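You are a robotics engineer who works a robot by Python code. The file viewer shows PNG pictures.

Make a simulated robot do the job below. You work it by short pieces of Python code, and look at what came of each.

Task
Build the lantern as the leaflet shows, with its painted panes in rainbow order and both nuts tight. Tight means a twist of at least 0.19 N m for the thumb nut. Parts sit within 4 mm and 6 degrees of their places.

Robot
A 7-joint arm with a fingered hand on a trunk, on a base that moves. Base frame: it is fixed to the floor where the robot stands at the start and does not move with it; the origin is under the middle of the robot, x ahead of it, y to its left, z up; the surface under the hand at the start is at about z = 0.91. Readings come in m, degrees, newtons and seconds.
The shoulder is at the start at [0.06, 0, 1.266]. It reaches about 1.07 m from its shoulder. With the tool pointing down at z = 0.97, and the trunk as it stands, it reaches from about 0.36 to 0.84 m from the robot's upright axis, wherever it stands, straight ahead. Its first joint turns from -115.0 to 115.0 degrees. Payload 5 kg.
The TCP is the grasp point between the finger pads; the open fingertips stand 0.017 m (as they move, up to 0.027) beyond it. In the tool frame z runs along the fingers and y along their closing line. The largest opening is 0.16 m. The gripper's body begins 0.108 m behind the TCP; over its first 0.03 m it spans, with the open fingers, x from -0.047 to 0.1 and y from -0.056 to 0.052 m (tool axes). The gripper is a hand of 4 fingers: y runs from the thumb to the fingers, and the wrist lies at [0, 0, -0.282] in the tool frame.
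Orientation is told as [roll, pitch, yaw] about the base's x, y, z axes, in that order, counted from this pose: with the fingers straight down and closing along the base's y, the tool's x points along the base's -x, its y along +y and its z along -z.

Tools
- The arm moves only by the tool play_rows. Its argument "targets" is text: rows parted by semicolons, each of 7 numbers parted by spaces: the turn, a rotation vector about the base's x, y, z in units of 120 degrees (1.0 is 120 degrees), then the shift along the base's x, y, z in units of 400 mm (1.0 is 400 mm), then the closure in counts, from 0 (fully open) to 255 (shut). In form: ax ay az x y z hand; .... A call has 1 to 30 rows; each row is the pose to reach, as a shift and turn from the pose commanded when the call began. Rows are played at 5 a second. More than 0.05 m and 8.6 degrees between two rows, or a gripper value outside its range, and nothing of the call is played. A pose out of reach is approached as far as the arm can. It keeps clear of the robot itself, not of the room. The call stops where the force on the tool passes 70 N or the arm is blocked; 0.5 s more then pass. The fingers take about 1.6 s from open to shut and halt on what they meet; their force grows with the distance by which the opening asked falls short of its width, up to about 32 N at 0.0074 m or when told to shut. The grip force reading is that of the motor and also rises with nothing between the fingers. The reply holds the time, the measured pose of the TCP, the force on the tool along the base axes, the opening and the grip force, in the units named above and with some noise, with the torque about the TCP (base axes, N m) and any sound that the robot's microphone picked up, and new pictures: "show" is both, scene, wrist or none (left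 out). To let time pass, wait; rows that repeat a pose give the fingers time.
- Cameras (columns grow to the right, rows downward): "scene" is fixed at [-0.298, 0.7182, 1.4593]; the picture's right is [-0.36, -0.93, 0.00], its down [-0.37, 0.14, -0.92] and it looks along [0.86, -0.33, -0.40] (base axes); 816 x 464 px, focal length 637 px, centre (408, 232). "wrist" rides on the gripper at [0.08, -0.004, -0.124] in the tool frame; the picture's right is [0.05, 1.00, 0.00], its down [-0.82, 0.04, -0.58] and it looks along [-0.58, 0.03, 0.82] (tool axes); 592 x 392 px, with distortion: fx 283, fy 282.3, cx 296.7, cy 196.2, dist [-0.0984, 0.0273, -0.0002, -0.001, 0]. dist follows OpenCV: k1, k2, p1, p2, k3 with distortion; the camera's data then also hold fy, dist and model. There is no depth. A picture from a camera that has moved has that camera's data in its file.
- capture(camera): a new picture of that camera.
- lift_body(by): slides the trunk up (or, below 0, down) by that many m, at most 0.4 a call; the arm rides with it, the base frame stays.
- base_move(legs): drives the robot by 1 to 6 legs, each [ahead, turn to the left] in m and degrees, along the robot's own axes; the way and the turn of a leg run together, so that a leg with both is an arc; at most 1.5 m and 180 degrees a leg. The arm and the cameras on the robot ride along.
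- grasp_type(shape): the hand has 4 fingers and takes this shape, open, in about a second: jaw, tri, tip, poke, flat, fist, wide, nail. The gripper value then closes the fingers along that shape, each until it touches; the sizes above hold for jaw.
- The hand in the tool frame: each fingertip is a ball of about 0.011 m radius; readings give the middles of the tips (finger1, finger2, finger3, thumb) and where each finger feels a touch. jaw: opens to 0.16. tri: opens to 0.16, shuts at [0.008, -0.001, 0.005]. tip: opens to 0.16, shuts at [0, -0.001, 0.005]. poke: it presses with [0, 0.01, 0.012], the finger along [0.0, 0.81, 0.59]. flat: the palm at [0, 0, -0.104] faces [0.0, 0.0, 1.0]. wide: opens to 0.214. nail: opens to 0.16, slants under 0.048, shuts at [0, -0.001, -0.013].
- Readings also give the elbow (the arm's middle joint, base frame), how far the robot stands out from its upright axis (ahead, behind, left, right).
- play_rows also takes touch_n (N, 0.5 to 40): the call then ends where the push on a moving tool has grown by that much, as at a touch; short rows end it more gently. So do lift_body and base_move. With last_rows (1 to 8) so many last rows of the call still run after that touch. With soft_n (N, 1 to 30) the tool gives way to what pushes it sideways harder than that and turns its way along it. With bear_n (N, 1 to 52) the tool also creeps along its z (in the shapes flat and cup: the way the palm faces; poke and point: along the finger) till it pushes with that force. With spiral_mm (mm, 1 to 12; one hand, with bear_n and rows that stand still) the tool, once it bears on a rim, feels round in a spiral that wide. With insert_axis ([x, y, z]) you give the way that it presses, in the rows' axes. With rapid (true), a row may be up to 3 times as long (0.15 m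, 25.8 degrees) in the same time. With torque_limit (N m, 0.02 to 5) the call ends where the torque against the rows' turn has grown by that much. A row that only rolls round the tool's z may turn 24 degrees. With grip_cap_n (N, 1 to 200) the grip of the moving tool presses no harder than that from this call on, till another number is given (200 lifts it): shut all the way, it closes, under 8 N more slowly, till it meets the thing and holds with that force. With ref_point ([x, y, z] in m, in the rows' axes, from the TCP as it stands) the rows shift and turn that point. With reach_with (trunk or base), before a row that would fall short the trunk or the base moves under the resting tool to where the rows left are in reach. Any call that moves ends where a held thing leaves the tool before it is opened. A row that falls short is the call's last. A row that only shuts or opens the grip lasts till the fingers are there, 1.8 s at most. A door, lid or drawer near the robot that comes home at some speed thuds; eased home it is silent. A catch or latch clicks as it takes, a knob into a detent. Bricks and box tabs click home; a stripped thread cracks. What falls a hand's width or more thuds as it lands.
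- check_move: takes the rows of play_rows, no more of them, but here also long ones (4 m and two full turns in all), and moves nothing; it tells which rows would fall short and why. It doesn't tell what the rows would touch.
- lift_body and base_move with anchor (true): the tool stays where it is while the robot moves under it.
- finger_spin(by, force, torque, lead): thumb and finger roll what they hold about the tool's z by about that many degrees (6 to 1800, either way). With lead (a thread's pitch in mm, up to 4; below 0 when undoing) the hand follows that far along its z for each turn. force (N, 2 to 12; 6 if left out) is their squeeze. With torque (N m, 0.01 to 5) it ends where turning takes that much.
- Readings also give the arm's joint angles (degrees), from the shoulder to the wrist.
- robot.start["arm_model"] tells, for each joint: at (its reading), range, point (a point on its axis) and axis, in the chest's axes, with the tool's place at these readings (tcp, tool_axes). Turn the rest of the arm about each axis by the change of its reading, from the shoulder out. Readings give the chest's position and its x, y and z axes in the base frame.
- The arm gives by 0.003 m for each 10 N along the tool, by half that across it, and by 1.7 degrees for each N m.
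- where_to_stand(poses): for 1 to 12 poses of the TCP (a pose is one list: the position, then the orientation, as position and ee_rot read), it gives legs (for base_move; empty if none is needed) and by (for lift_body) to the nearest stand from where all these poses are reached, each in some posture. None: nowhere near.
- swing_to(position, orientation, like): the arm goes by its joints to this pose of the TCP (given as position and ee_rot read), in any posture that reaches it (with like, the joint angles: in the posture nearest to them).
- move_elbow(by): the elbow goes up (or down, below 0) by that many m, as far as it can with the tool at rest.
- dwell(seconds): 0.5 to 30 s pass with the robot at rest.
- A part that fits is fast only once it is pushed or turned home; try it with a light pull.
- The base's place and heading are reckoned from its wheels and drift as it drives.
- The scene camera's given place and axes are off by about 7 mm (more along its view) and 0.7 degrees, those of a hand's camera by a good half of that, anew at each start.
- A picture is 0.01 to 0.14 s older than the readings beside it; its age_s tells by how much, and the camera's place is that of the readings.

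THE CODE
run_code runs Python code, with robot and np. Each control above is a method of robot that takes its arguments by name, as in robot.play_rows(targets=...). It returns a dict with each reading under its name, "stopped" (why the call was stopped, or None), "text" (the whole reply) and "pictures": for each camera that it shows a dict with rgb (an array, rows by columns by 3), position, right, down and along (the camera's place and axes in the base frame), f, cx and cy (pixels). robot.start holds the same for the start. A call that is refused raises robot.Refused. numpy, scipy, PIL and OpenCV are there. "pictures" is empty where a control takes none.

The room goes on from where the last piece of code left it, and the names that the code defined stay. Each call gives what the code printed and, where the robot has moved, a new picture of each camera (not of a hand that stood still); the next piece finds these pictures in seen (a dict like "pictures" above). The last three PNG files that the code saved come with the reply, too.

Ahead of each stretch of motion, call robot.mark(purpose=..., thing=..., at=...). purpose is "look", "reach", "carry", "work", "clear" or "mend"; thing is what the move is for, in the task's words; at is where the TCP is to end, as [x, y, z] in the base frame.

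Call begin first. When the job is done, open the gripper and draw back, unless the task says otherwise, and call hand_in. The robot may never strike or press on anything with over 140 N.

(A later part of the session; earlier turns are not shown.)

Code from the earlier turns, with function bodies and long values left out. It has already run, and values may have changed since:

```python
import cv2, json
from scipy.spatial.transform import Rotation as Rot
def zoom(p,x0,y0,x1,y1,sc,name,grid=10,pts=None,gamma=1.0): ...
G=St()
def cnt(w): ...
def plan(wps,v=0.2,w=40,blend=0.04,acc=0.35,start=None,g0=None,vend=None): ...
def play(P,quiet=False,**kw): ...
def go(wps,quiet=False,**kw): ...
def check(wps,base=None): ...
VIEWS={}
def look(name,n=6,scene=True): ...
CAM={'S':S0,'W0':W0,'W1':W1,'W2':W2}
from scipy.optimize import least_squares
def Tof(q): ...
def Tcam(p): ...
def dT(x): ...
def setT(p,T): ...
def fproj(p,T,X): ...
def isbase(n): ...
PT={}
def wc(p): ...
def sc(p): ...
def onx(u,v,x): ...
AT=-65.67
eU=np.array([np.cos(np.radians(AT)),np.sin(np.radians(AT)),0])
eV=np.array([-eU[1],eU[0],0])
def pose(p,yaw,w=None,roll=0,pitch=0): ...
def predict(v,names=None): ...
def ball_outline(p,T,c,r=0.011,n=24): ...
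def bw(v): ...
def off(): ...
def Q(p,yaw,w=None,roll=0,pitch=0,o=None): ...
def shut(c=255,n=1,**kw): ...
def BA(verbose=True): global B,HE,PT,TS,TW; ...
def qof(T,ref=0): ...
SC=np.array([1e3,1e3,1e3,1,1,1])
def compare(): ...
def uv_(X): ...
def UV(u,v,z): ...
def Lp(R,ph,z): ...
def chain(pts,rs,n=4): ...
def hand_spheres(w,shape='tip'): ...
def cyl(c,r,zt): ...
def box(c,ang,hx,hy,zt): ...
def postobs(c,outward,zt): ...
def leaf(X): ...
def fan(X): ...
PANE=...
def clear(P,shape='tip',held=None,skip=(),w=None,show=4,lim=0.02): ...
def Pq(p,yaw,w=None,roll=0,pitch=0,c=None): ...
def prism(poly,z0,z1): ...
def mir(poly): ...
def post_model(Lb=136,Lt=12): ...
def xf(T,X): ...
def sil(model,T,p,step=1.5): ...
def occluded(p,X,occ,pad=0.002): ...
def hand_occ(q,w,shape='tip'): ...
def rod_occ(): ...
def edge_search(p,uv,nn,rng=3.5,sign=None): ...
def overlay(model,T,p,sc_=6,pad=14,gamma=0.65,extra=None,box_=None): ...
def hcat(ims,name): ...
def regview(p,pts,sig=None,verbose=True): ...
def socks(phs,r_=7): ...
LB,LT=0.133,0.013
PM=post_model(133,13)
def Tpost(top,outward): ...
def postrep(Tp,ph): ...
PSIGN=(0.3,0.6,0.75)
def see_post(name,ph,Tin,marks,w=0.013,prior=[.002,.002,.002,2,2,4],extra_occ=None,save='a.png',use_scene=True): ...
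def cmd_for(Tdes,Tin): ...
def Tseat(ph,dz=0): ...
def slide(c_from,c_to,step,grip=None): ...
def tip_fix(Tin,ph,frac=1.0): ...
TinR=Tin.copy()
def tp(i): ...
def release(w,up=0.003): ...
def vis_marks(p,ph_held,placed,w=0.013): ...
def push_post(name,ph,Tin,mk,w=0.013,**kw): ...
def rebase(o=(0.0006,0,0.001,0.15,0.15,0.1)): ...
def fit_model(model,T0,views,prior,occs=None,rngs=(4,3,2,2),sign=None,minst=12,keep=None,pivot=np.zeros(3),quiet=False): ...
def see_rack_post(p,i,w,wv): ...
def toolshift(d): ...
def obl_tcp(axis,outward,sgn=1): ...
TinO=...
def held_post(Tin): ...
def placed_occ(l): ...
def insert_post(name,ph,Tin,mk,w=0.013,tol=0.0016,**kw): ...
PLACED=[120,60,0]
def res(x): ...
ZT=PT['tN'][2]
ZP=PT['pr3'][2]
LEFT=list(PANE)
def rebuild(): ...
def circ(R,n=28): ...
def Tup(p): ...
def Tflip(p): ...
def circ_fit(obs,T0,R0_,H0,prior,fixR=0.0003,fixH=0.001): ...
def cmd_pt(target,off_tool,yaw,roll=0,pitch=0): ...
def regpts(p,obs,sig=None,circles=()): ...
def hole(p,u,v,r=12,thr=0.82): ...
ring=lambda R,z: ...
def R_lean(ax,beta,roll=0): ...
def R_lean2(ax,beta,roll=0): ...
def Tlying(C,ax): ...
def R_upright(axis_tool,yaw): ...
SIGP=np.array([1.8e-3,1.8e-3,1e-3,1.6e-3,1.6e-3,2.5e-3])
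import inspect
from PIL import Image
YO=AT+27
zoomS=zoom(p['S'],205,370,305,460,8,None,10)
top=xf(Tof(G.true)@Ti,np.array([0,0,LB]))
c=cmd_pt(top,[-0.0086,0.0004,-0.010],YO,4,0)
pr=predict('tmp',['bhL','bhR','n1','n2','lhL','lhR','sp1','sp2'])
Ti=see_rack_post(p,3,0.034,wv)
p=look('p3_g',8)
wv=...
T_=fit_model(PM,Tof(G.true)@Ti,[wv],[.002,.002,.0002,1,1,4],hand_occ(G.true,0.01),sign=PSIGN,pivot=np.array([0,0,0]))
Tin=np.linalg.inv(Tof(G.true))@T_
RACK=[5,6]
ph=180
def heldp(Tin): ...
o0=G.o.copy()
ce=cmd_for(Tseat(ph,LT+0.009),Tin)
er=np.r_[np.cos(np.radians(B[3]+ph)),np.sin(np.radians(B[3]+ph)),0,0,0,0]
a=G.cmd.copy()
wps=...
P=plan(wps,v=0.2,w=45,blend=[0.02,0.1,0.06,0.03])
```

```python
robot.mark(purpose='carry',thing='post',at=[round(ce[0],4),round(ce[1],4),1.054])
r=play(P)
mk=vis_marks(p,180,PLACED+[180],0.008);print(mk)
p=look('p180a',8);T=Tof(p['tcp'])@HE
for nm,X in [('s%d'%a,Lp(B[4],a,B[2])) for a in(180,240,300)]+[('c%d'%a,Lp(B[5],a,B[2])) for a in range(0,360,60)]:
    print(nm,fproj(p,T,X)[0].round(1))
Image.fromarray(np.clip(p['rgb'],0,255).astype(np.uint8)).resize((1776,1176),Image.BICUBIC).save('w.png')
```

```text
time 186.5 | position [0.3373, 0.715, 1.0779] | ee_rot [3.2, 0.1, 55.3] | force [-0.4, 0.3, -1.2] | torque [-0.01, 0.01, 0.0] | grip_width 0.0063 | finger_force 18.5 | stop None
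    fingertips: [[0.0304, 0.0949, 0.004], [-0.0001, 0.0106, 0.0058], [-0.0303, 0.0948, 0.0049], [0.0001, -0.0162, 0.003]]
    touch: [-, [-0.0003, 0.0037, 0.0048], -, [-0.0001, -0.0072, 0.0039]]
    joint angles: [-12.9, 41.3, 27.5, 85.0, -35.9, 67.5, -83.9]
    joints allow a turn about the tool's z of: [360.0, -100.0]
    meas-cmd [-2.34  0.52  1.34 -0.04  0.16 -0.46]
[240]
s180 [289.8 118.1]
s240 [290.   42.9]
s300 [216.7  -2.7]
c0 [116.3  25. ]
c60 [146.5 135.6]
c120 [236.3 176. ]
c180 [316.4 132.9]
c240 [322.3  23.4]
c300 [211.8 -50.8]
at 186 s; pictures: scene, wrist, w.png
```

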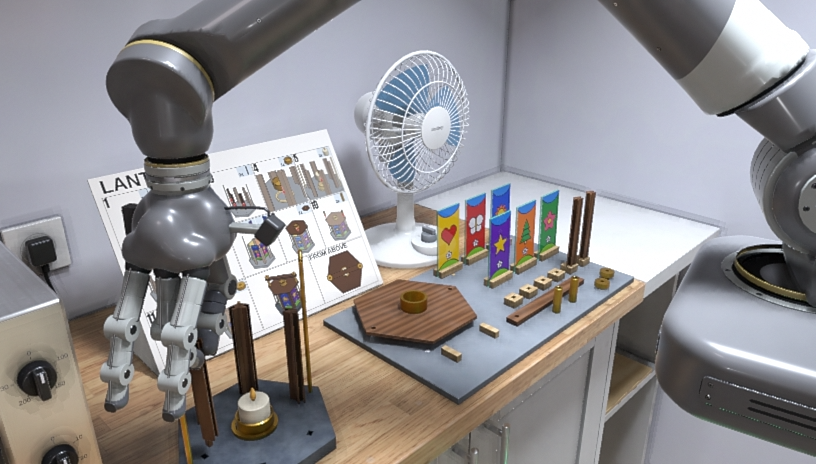

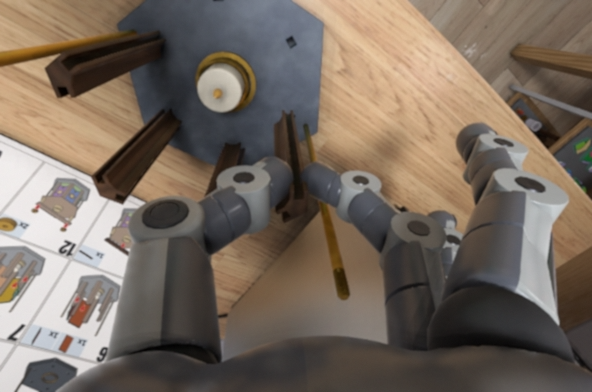

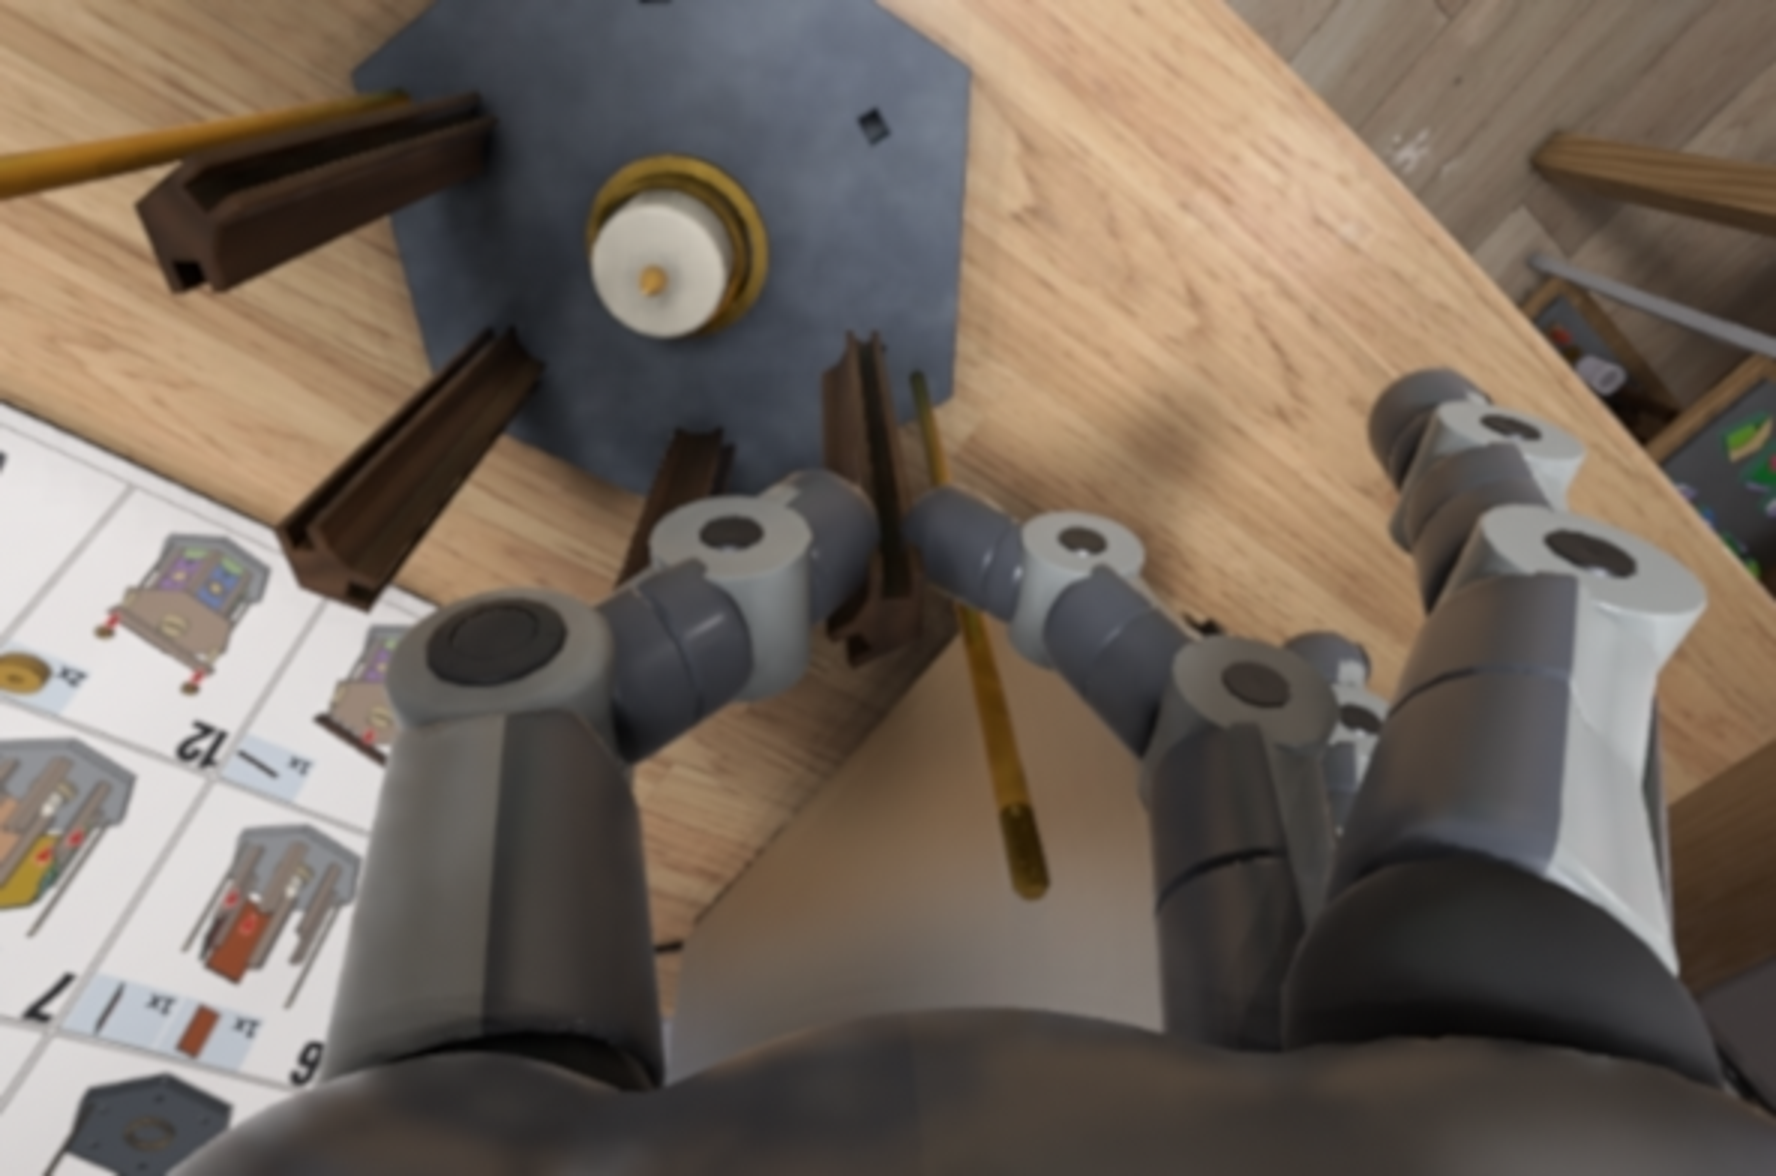

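```python
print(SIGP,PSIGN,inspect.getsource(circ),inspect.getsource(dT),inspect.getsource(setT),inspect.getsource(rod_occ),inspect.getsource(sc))
def TLan():
    T=np.eye(4);T[:3,:3]=Rot.from_euler('z',B[3],degrees=True).as_matrix();T[:3,3]=B[:3];return T
PLM=[prism([(B[5]*1e3*np.cos(a),B[5]*1e3*np.sin(a)) for a in np.radians(np.arange(0,360,60))],-15,0)]
def rodm(s,z0=3,z1=195): return [prism(np.array(circ(2.75))+[s*B[6]*1e3,0],z0,z1)]
def reg_models(p,mods,occ,pts=(),sig=None,rngs=(5,3,2,2),save=None,minst=10,quiet=False):
    """mods: (model,T,sign,weight,own_occ or None). refines the wrist camera's pose"""
    T0=Tof(p['tcp']);sig=SIGP if sig is None else sig;x=np.zeros(6)
    for rng in rngs:
        pv=setT(p,T0@dT(x)@HE);D=[]
        for m,T,sg,w,oc in mods:
            s_=sil(m,T,pv,2.5)
            if len(s_)==0: continue
            ok=(s_[:,3]>6)&(s_[:,3]<586)&(s_[:,4]>6)&(s_[:,4]<386)
            X=xf(T,s_[:,:3]);Y=(X-np.array(pv['position']))@Tcam(pv)[:3,:3];ok&=(Y[:,2]>0.02)&(np.hypot(Y[:,0],Y[:,1])<1.45*Y[:,2])
            ok&=~occluded(pv,X,occ if oc is None else np.vstack([occ,oc]),0.003)
            s_=s_[ok];X=X[ok]
            if len(s_)==0: continue
            o,st=edge_search(pv,s_[:,3:5],s_[:,5:7],rng,sg);k=st>minst
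            D.append((X[k],s_[k,3:5]+o[k,None]*s_[k,5:7],s_[k,5:7],w*np.minimum(st[k]/40,1)))
        rob=lambda e:np.sign(e)*np.sqrt(np.log1p((e/0.7)**2))*0.7
        def res(x):
            T=T0@dT(x)@HE
            return np.concatenate([x/sig]+[rob(((fproj(p,T,X)-e)*n_).sum(1))*w/0.9 for X,e,n_,w in D if len(X)]+[(fproj(p,T,o[0])[0]-o[1:3])/0.3 for o in pts])
        s=least_squares(res,x,x_scale=sig);x=s.x
    T=T0@dT(x)@HE;sd=np.sqrt(np.diag(np.linalg.inv(s.jac.T@s.jac)))
    if not quiet: print('reg',(x[:3]*1e3).round(2),np.degrees(x[3:]).round(2),'sd',(sd[:3]*1e3).round(2),[(len(X),round(float(np.median(((fproj(p,T,X)-e)*n_).sum(1))),2),round(float(np.median(np.abs(((fproj(p,T,X)-e)*n_).sum(1)))),2)) for X,e,n_,w in D if len(X)],[(fproj(p,T,o[0])[0]-o[1:3]).round(1).tolist() for o in pts])
    p['true']=qof(T0@dT(x),p['tcp'][5]);G.true=p['true'];G.o=G.true-G.cmd;pv=setT(p,T)
    if save:
        a=cv2.resize(np.clip(p['rgb'],0,255).astype(np.uint8),None,fx=3,fy=3,interpolation=cv2.INTER_CUBIC)
        for X,e,n_,w in D:
            if len(X):
                for u,v in fproj(p,T,X): cv2.circle(a,(int((u+.5)*3),int((v+.5)*3)),1,(0,255,255),-1)
        Image.fromarray(a).save(save)
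    return pv
def reglan(p,w,held=None,placed=None,pts=(),shape='tip',save=None,extra=None,**kw):
    placed=PLACED if placed is None else placed
    occ=[hand_occ(p['tcp'],w,shape),placed_occ(placed),np.array([[B[0],B[1],B[2]+z,0.022] for z in(0.01,0.025)])]
    if held is not None: h=np.array(held);occ.append(np.c_[xf(Tof(p['tcp']),h[:,:3]),h[:,3]+0.004])
    if extra is not None: occ.append(extra)
    occ=np.vstack(occ)
    return reg_models(p,[(PLM,TLan(),None,1,rod_occ()),(rodm(1),TLan(),None,0.5,None),(rodm(-1),TLan(),None,0.5,None)],occ,pts,save=save,**kw)
wv=reglan(p,0.008,heldp(Tin),save='w.png');print((G.o*SC).round(2))
print(fproj(p,Tcam(wv),Lp(B[4],240,B[2])),hole(p,291,42,9,0.88))
for k in('k_ab','k_low'):
    v=VIEWS[k];t0=v['true'].copy();o_=G.o.copy();t_=G.true.copy();reglan(v,0.036,[[0,0,0.01,0.024]]);print(k,((v['true']-t0)*SC).round(2));G.o=o_;G.true=t_
```

```text
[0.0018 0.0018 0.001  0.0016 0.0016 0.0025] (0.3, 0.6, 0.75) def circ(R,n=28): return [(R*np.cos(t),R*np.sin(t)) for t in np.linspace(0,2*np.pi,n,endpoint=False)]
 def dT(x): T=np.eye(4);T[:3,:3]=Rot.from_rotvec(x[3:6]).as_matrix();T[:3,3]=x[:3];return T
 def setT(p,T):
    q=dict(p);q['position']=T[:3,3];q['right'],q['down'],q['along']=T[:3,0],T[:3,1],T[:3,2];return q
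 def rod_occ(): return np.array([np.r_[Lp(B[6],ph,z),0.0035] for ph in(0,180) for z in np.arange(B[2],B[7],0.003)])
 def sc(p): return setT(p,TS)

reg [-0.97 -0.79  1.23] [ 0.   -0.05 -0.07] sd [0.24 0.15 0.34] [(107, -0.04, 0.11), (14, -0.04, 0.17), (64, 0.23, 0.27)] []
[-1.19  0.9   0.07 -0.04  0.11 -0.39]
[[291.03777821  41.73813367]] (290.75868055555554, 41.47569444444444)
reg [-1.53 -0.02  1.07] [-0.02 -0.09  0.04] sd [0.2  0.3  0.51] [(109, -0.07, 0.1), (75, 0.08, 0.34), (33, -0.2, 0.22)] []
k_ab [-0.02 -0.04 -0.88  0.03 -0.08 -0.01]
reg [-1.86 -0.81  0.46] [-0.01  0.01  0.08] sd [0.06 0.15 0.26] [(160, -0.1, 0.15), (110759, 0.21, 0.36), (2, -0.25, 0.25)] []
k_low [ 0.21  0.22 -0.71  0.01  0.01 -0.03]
at 186 s; pictures: w.png
```

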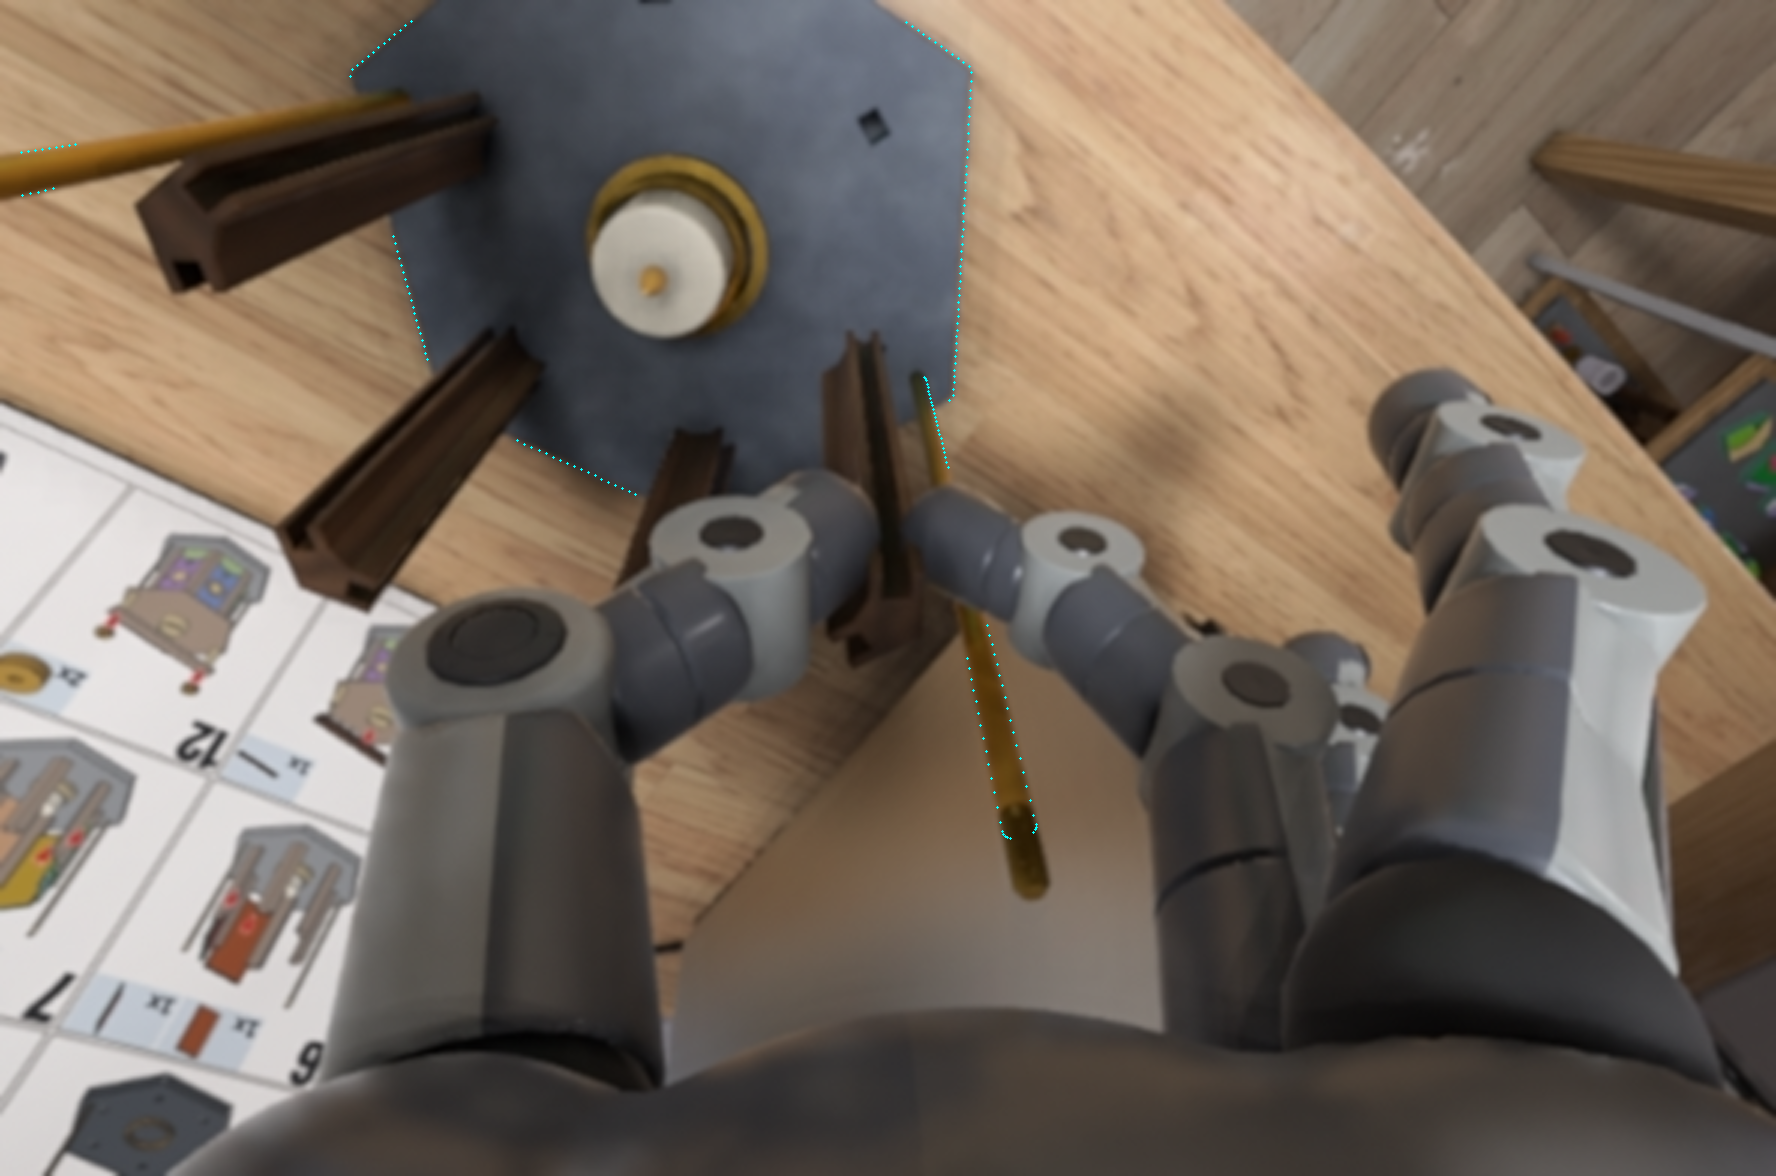

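```python
def valid_model(m,T,p):
    Tc=Tof(p['tcp'])@HE;out=[]
    for poly,z0,z1 in m:
        V=xf(T,np.r_[np.c_[poly,np.full(len(poly),z0)],np.c_[poly,np.full(len(poly),z1)]]);Y=(V-Tc[:3,3])@Tc[:3,:3]
        if (Y[:,2]>0.02).all() and (np.hypot(Y[:,0],Y[:,1])<1.6*Y[:,2]).all(): out.append((poly,z0,z1))
    return out
def rodm(s,z0=3,z1=192,n=7): 
    zs=np.linspace(z0,z1,n+1);return [prism(np.array(circ(2.55,16))+[s*B[6]*1e3,0],a-0.5,b) for a,b in zip(zs[:-1],zs[1:])]
def reglan(p,w,held=None,placed=None,pts=(),shape='tip',save=None,extra=None,**kw):
    placed=PLACED if placed is None else placed
    occ=[hand_occ(p['tcp'],w,shape),placed_occ(placed),np.array([[B[0],B[1],B[2]+z,0.022] for z in(0.01,0.025)])]
    if held is not None: h=np.array(held);occ.append(np.c_[xf(Tof(p['tcp']),h[:,:3]),h[:,3]+0.004])
    if extra is not None: occ.append(extra)
    occ=np.vstack(occ);mods=[(PLM,TLan(),None,1,rod_occ())]
    for s in(1,-1):
        m=valid_model(rodm(s),TLan(),p)
        if m: mods.append((m,TLan(),None,0.5,None))
    return reg_models(p,mods,occ,pts,save=save,**kw)
def see_post(name,ph,Tin,marks,w=0.013,prior=[.002,.002,.002,2,2,4],extra_occ=None,save='a.png',use_scene=True,p=None):
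    p=look(name,10) if p is None else p
    T=Tof(p['tcp'])@HE;pts=[]
    wv=reglan(p,w,heldp(Tin),quiet=True)
    for a in marks:
        X=Lp(B[4],a,B[2]);uv=fproj(p,Tcam(wv),X)[0]
        if 14<uv[1]<330 and 14<uv[0]<578: pts.append((X,*hole(p,*uv,9,0.88)))
    wv=reglan(p,w,heldp(Tin),pts=[(o[0],o[1],o[2]) for o in pts]);q=p['true'];sv=sc(p['S'])
    occ=np.vstack([hand_occ(q,w),rod_occ(),placed_occ(PLACED)])
    Tp=fit_model(PM,Tof(q)@Tin,[wv,sv] if use_scene else [wv],prior,occ,sign=PSIGN,pivot=np.array([0,0,LB-0.008]))
    postrep(Tp,ph);hcat([overlay(PM,Tp,wv,5),overlay(PM,Tp,sv,5)],save)
    G.true=q;G.o=q-G.cmd
    return np.linalg.inv(Tof(q))@Tp
Tin=see_post('p180a',180,Tin,[240],0.008,p=VIEWS['p180a']);print(Tin.round(4))
c=cmd_for(Tseat(180,LT+0.0025),Tin);print(c.round(4),((c-G.cmd)*SC).round(2))
clear([np.r_[c+G.o,255],np.r_[c+G.o-[0,0,0.016,0,0,0],255]],'tip',held=heldp(Tin),w=0.008,show=6)
```

```text
reg [-1.15 -0.74  1.17] [ 0.01 -0.03 -0.03] sd [0.23 0.14 0.34] [(107, -0.04, 0.11), (12, -0.6, 0.6), (74, -0.12, 0.28)] [[0.2, 0.1]]
fit n,med [(115, 0.18), (199, 0.59)] sd [0.28 0.17 0.45 0.12 0.2  1.  ]
tip rel socket (t,r,z) [-0.69 -6.77  9.91] top [ -0.38  -3.32 155.86] rot [-1.36  0.1  -1.62]
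[[-0.8711 -0.491  -0.0117 -0.0091]
 [-0.4904  0.8682  0.0756 -0.0107]
 [-0.0269  0.0716 -0.9971  0.1227]
 [ 0.      0.      0.      1.    ]]
[ 0.3386  0.7176  1.0691  4.3817 -0.804  57.3722] [-1.06  3.14 -7.48  1.14 -0.74  1.62]
clear(2 rows): ['held-counter -4.4@1', 'f2-rod180 5.3@0', 'held-rod180 5.9@0', 'f3-rod180 13.1@1']
at 186 s; pictures: a.png
```

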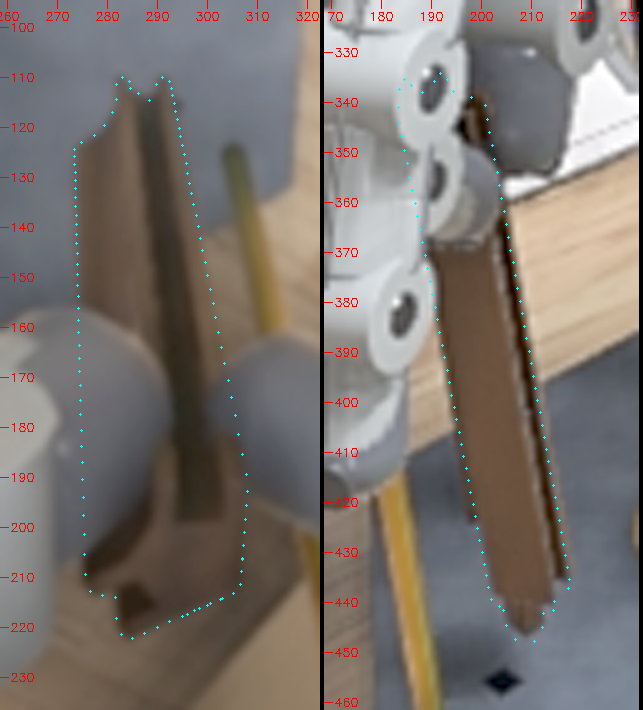

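```python
Tin,ok=insert_post('p180b',180,Tin,[240],0.008);print(ok)
```

```text
reg [-2.01 -1.42  0.46] [-0.   -0.01 -0.03] sd [0.26 0.14 0.33] [(100, -0.03, 0.1), (57, -0.33, 0.33)] [[0.3, 0.0]]
fit n,med [(111, 0.16), (174, 0.32)] sd [0.3  0.2  0.49 0.13 0.2  1.04]
tip rel socket (t,r,z) [ 0.25 -0.25  3.68] top [ -1.45  -1.61 149.67] rot [ 0.53 -0.67  1.68]
entry force [-0.7, 0.4, 0.8]
seat z 1.0521 now [0.3383, 0.718, 1.0518] [-1.6, 0.0, 6.5] None
reg [-1.42 -0.62  1.3 ] [ 0.   -0.01 -0.04] sd [0.24 0.13 0.29] [(104, -0.05, 0.12), (72, -0.37, 0.38)] [[0.3, 0.0]]
fit n,med [(132, 0.18), (127, 0.42)] sd [0.36 0.23 0.51 0.15 0.23 1.04]
tip rel socket (t,r,z) [  0.88   0.23 -15.6 ] top [  1.73  -0.75 130.4 ] rot [0.39 0.33 1.37]
[ 1.21  1.23  1.07  0.11 -0.21 -0.23]
False
at 190 s; pictures: scene, wrist, a.png
```

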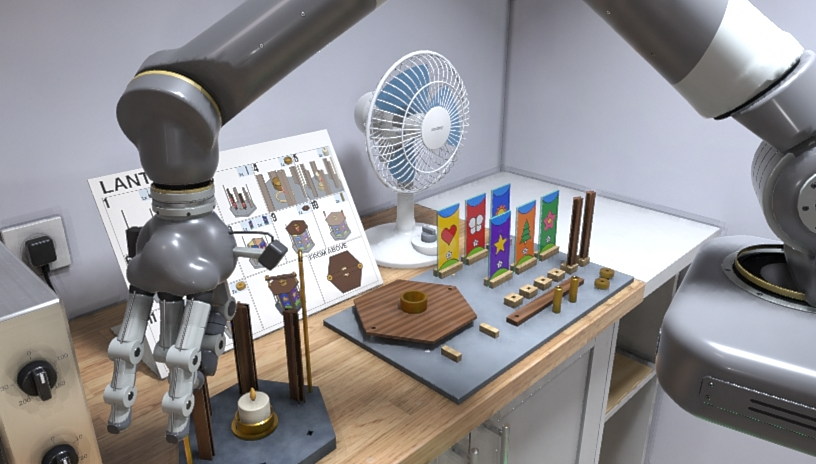

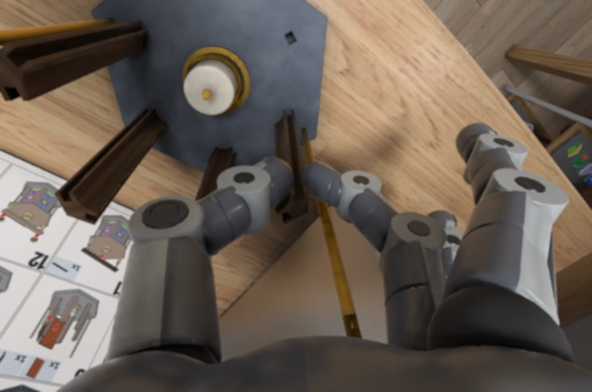

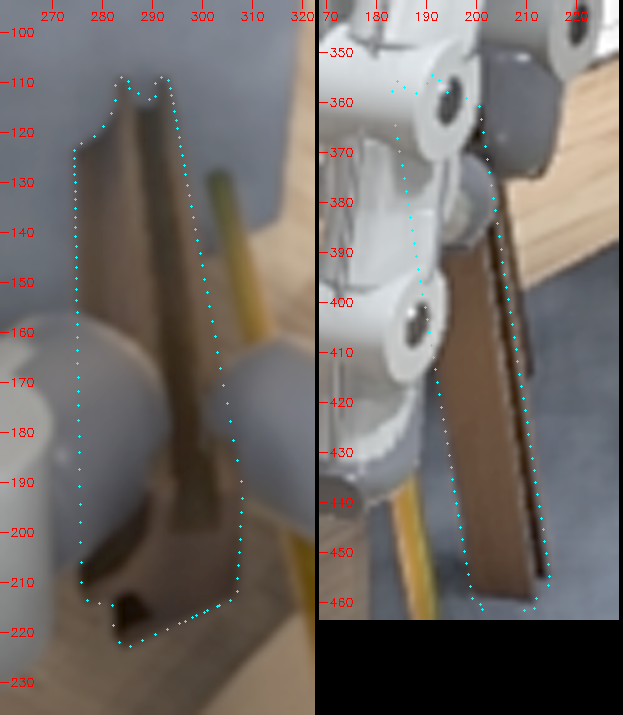

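```python
PLACED.append(180);rebuild()
a=G.cmd+[0,0,0.003,0,0,0]
g5=tp(5)-0.001*eV
wps=[list(a[:2])+[1.18,a[3],a[4],a[5],cnt(0.028)],[0.40,0.48,1.19,0,0,15,cnt(0.03)],[g5[0],g5[1],1.15,0,0,AT,cnt(0.03)],[g5[0],g5[1],1.092,0,0,AT,cnt(0.03)]]
P=plan(wps,v=0.24,w=55,blend=[0.025,0.12,0.04],acc=0.35,start=a,g0=cnt(0.028))
Pt=P.copy();Pt[:5,:6]+=G.o
clear(Pt,'tip',show=8,lim=0.03);check(wps);print(len(P))
clear([[g5[0],g5[1],z,0,0,AT,cnt(0.03)] for z in(1.092,1.0585)],'tip',show=8,lim=0.03)
```

```text
clear(22 rows): ['f2-p180 2.8@0', 'f2-rod180 6.4@0', 'thumb-p180 6.9@0', 'f2-tp5 14.9@21', 'thumb-tp5 16.2@21', 'f3-rod180 17.1@0', 'f3-oven 23.1@0', 'thumb-p120 25.2@0']
every row is in reach
fingertips at the last pose, as now bent (base frame): [[0.684, 0.112, 1.088], [0.619, 0.05, 1.086], [0.708, 0.057, 1.087], [0.595, 0.039, 1.089]]
22
clear(2 rows): ['f2-tp5 7.9@1', 'thumb-tp5 8.1@1', 'f2-green 17.8@1', 'f1-orange 20.4@1', 'f3-green 20.6@1', 'f2-orange 24.2@1', 'thumb-tp6 25.4@1', 'f2-tp6 25.7@1']
at 190 s; pictures: scene, wrist
```

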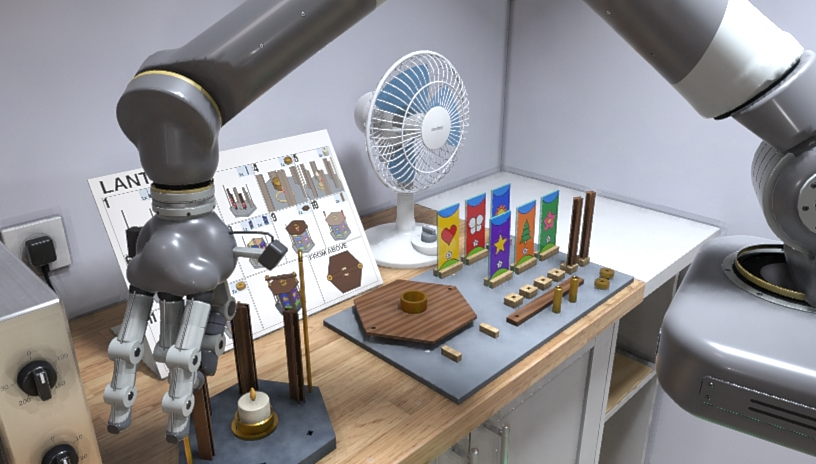

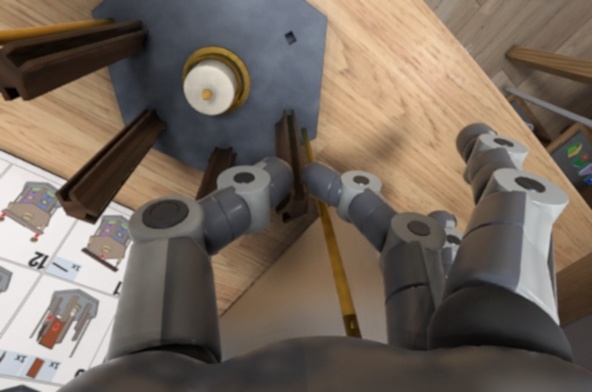

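```python
wps[-1][2]=1.0595
P=plan(wps,v=0.24,w=55,blend=[0.025,0.12,0.04],acc=0.3,start=a,g0=cnt(0.028))
robot.mark(purpose='clear',thing='post',at=[round(a[0],4),round(a[1],4),1.18])
r=play([list(a)+[255],list(a)+[cnt(0.028)]],quiet=True);print(r['grip_width'],r['force'])
robot.mark(purpose='reach',thing='post',at=[round(g5[0],4),round(g5[1],4),1.0585])
r=play(P)
def regtray(p,names=('n1','n2','lhR','lhL','sp1','sp2','bhR','bhL'),w=0.03,shape='tip',skip=(),extra=None):
    CAM['tmp']=p;pr=predict('tmp',[n for n in names if n not in skip]);pv=wc(p) 
    occ=hand_occ(p['tcp'],w,shape)
    l=[np.r_[tp(i)[:2],z,0.012] for i in RACK for z in np.arange(ZT,ZP,0.006)]+[np.r_[(PANE[k]+eU*s)[:2],z,0.008] for k in LEFT for s in np.linspace(-0.027,0.027,6) for z in np.arange(ZT,1.052,0.01)]
    if l: occ=np.vstack([occ,l])
    if extra is not None: occ=np.vstack([occ,extra])
    ok={k:(PT[k],{'n1':3,'n2':3}.get(k,6)) for k,uv in pr.items() if 12<uv[0]<580 and 12<uv[1]<330 and not occluded(pv,PT[k][None],occ,0.004)[0]}
    wv=regview(p,ok);G.true=p['true'];G.o=G.true-G.cmd;print('o',(G.o*SC).round(2));return wv
p=look('p5_at',8);wv=regtray(p)
Ti=see_rack_post(p,5,0.03,wv);print('TinR top',xf(TinR,np.array([0,0,LB]))*1e3)
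```

```text
0.0279 [0.9, -0.6, 0.3]
time 197.0 | position [0.6088, 0.0449, 1.0589] | ee_rot [0.1, 0.1, -65.9] | force [0.4, -0.6, 0.0] | torque [0.02, -0.02, 0.04] | grip_width 0.0294 | finger_force 0.0 | stop None
    fingertips: [[0.0305, 0.122, -0.0118], [0.0003, 0.025, 0.0053], [-0.0305, 0.1244, -0.0144], [-0.0007, -0.0287, 0.0039]]
    joint angles: [38.6, 25.3, -9.0, 111.1, -7.9, 51.4, -52.1]
    joints allow a turn about the tool's z of: [330.0, -150.0]
    meas-cmd [-1.38 -1.41 -0.6   0.1   0.1  -0.23]
reg [0.42 0.6  0.16] [-0.01  0.01  0.09] {'n1': (-0.3, -0.1), 'n2': (0.1, -0.1), 'bhR': (0.1, 0.3)}
o [-1.   -0.79 -0.75  0.11  0.11 -0.32]
fit n,med [(148, 0.23)] sd [0.23 0.07 0.1  0.08 0.1  0.41]
top in tool [-0.2  2.4 -9.5] moved [ 0.4 -0.4 -0. ]
TinR top [-0.92692535  2.05393091 -9.83935485]
at 197 s; pictures: scene, wrist, a.png
```

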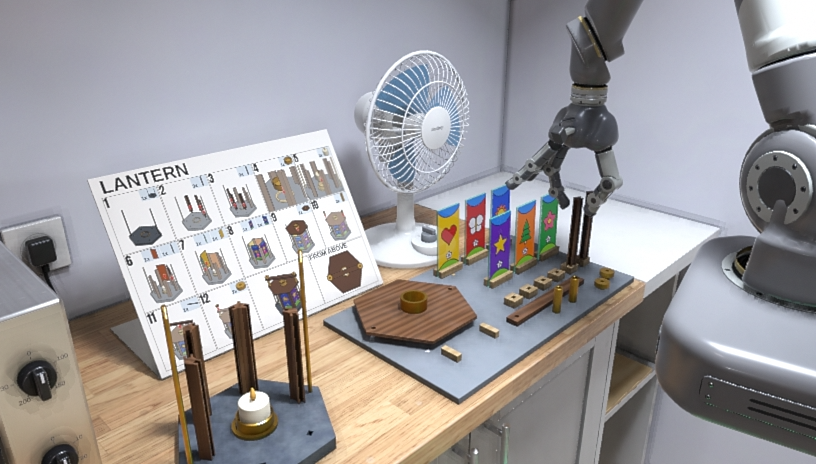

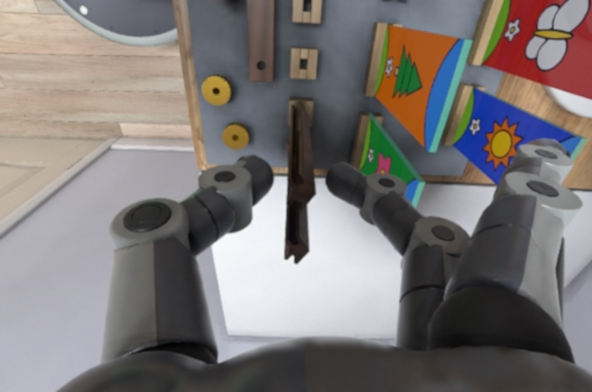

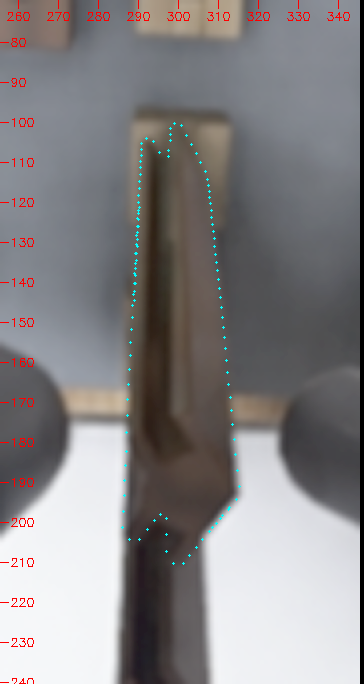

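```python
r=shut(255,grip_cap_n=20)
RACK=[6];rebuild()
ph=240;Tin=TinR.copy()
o0=G.o.copy();G.o=np.array([-0.0003,0.0008,0,0,0,0])
G5=G.cmd.copy();G.cmd[5]=60;ce=cmd_for(Tseat(ph,LT+0.008),Tin);G.cmd=G5;G.o=o0
print(ce.round(4))
a=G.cmd.copy()
wps=[list(a+[0,0,0.06,0,0,0]),[0.46,0.24,1.16,0,0,0],[0.30,0.58,1.16,*ce[3:5],75],list(ce+[0,0,0.06,0,0,0]),list(ce)]
P=plan(wps,v=0.22,w=55,blend=[0.02,0.1,0.05,0.03])
clear(P,'tip',held=heldp(Tin),w=0.012,show=12,lim=0.035);check(wps);print(len(P))
```

```text
time 198.7 | position [0.609, 0.0451, 1.0591] | ee_rot [0.2, 0.1, -65.9] | force [0.8, 0.5, -0.2] | torque [0.01, -0.08, -0.01] | grip_width 0.0112 | finger_force 19.9 | stop None
    mean force: [0.17, -0.16, 0.41]
    fingertips: [[0.03, 0.1066, -0.0009], [0.0003, 0.0144, 0.0049], [-0.0301, 0.108, -0.0004], [0.0002, -0.0157, 0.003]]
    touch: [-, [-0.0013, 0.0077, 0.0049], -, [-0.0002, -0.0065, 0.0029]]
    joint angles: [38.6, 25.3, -9.0, 111.1, -7.8, 51.3, -52.1]
    joints allow a turn about the tool's z of: [330.0, -150.0]
    meas-cmd [-1.18 -1.21 -0.4   0.2   0.1  -0.23]
[3.08100e-01 6.65100e-01 1.07480e+00 2.62870e+00 2.94000e-02 8.71675e+01]
clear(22 rows): ['held-counter 8.8@0', 'thumb-tp6 21.4@0', 'held-tp6 21.5@0', 'f2-tp6 22.0@0', 'f1-orange 26.1@0', 'f3-green 26.2@0', 'f2-green 28.1@0', 'f2-orange 33.1@0']
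every row is in reach
fingertips at the last pose, as now bent (base frame): [[0.199, 0.641, 1.08], [0.293, 0.666, 1.07], [0.201, 0.701, 1.08], [0.323, 0.664, 1.071]]
22
at 199 s; pictures: scene, wrist
```

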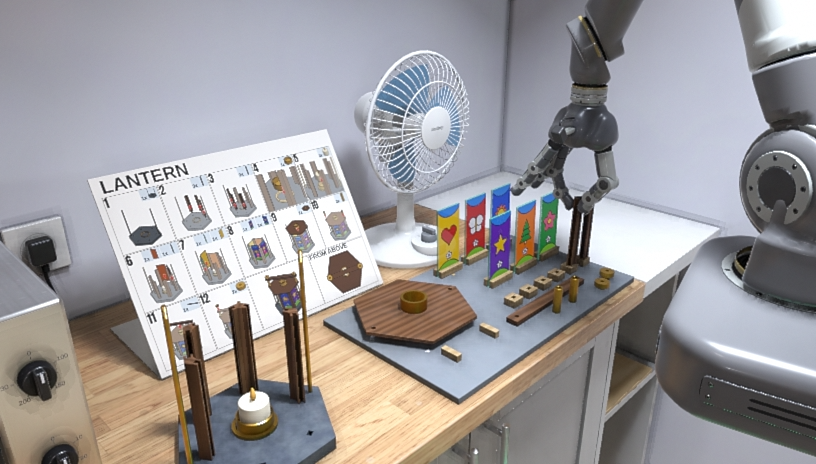

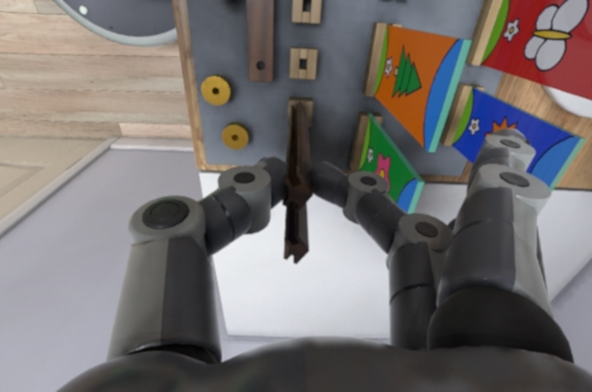

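```python
robot.mark(purpose='carry',thing='post',at=[round(ce[0],4),round(ce[1],4),1.053])
r=play(P)
Tin=see_post('p240a',240,Tin,[300],0.012);print(Tin.round(4),(G.o*SC).round(2))
c=cmd_for(Tseat(240,LT+0.0025),Tin);print(c.round(4),((c-G.cmd)*SC).round(2))
```

```text
Traceback (most recent call last):
  File "code103", line 2, in <module>
    r=play(P)
  File "code9", line 52, in play
    r=robot.play_rows(targets=rows_text(Q[:,:6],Q[:,6]),show='none',**kw)
Refused: row 4 steps farther than a row can; nothing moved
at 199 s; pictures: scene, wrist
```

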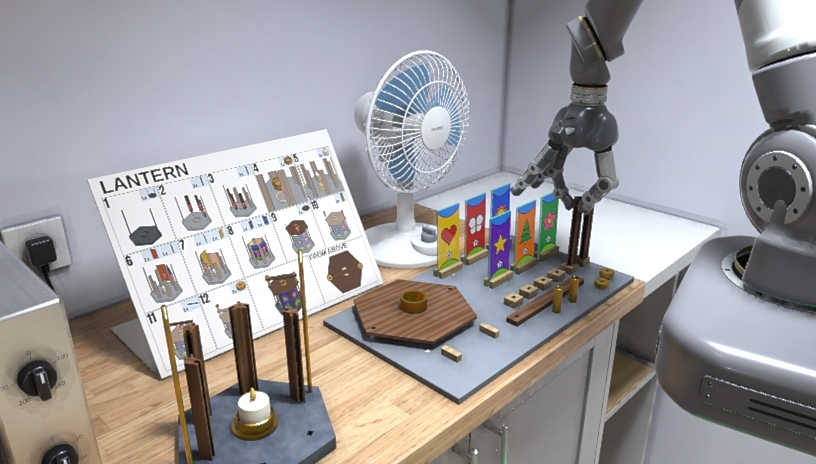

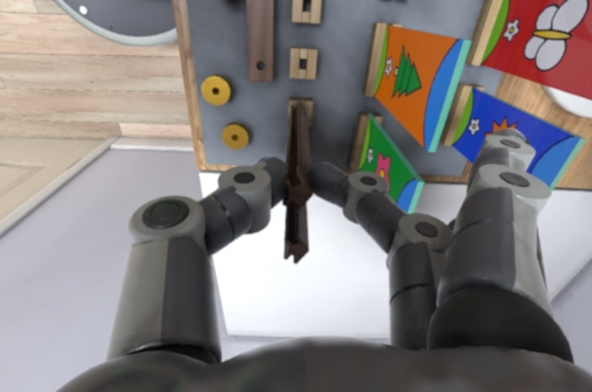

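```python
P=plan(wps,v=0.22,w=41,blend=[0.02,0.1,0.05,0.03]);print(len(P))
r=play(P)
Tin=see_post('p240a',240,Tin,[300],0.012);print(Tin.round(4),(G.o*SC).round(2))
c=cmd_for(Tseat(240,LT+0.0025),Tin);print(c.round(4),((c-G.cmd)*SC).round(2))
```

```text
25
time 204.2 | position [0.3067, 0.6639, 1.0754] | ee_rot [2.5, 0.1, 86.8] | force [-0.4, -0.9, 0.2] | torque [0.04, -0.04, 0.0] | grip_width 0.0094 | finger_force 9.3 | stop None
    fingertips: [[0.0298, 0.1006, 0.0025], [0.0003, 0.0133, 0.0043], [-0.0301, 0.108, -0.0004], [-0.0001, -0.015, 0.0028]]
    touch: [-, [-0.0016, 0.0042, 0.0048], -, [-0.0011, -0.0063, 0.0044]]
    joint angles: [-9.9, 35.5, 30.6, 96.3, -35.5, 63.8, -111.0]
    joints allow a turn about the tool's z of: [360.0, -70.0]
    meas-cmd [-1.4  -1.2   0.64 -0.13  0.07 -0.37]
reg [-1.6  -1.79  0.73] [ 0.02 -0.03  0.01] sd [0.21 0.23 0.47] [(78, -0.1, 0.13), (96, -0.57, 0.69), (23, -0.03, 0.23)] [[0.3, -0.1]]
fit n,med [(219, 0.13), (104, 0.34)] sd [0.25 0.13 0.34 0.1  0.17 0.97]
tip rel socket (t,r,z) [-1.4  -2.89  9.26] top [  3.84  -1.47 155.16] rot [ -0.87   1.95 -17.76]
[[-9.557e-01 -2.923e-01 -3.450e-02 -6.000e-04]
 [-2.938e-01  9.544e-01  5.340e-02 -5.700e-03]
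 [ 1.730e-02  6.110e-02 -9.980e-01  1.215e-01]
 [ 0.000e+00  0.000e+00  0.000e+00  1.000e+00]] [ 0.44  0.3  -0.17 -0.15  0.04 -0.38]
[  0.3078   0.6621   1.0679   3.2146  -2.0177 104.922 ] [-0.27 -2.95 -6.84  0.59 -2.05 17.75]
at 204 s; pictures: scene, wrist, a.png
```

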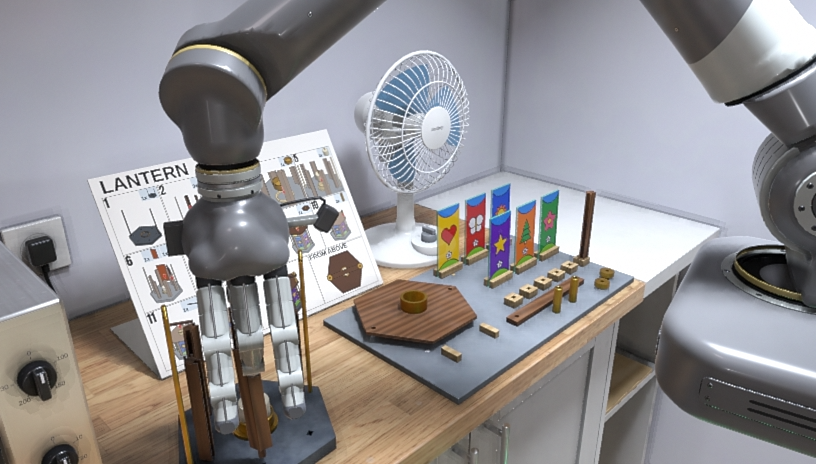

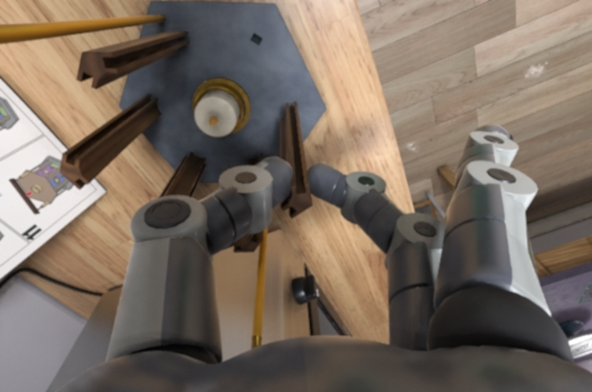

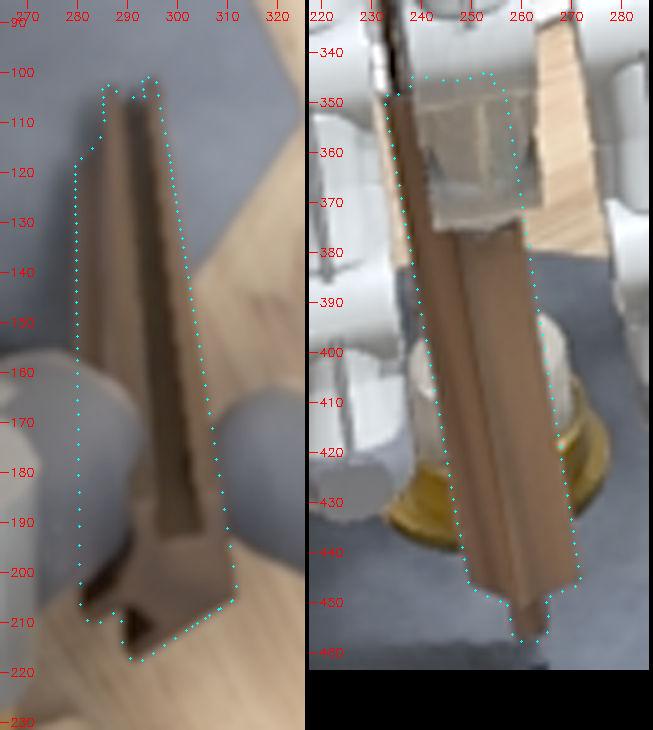

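```python
r=robot.capture(camera='wrist');print({k:v for k,v in r.items() if k not in('pictures','text')});print(r.get('text'))
Tin2=see_post('p240a2',240,Tin,[300],0.010);print(Tin2.round(4))
for Q,kw,r in G.log[-6:]: print(r['time'],r['grip_width'],r['finger_force'])
```

```text
{'stopped': None, 'taken': ''}
taken
reg [-1.55 -1.8   0.74] [ 0.02 -0.03  0.  ] sd [0.21 0.23 0.46] [(79, -0.11, 0.13), (96, -0.6, 0.67), (23, -0.02, 0.24)] [[0.3, -0.2]]
fit n,med [(216, 0.11), (106, 0.29)] sd [0.23 0.14 0.34 0.11 0.16 0.51]
tip rel socket (t,r,z) [-1.43 -2.9   9.04] top [  4.    -1.38 154.93] rot [ -0.95   2.01 -19.09]
[[-9.486e-01 -3.144e-01 -3.580e-02 -7.000e-04]
 [-3.160e-01  9.472e-01  5.410e-02 -5.700e-03]
 [ 1.690e-02  6.260e-02 -9.979e-01  1.217e-01]
 [ 0.000e+00  0.000e+00  0.000e+00  1.000e+00]]
188.1 0.0065 17.7
190.0 0.0068 18.0
191.6 0.0279 0.0
197.0 0.0294 0.0
198.7 0.0112 19.9
204.2 0.0094 9.3
at 204 s; pictures: a.png
```

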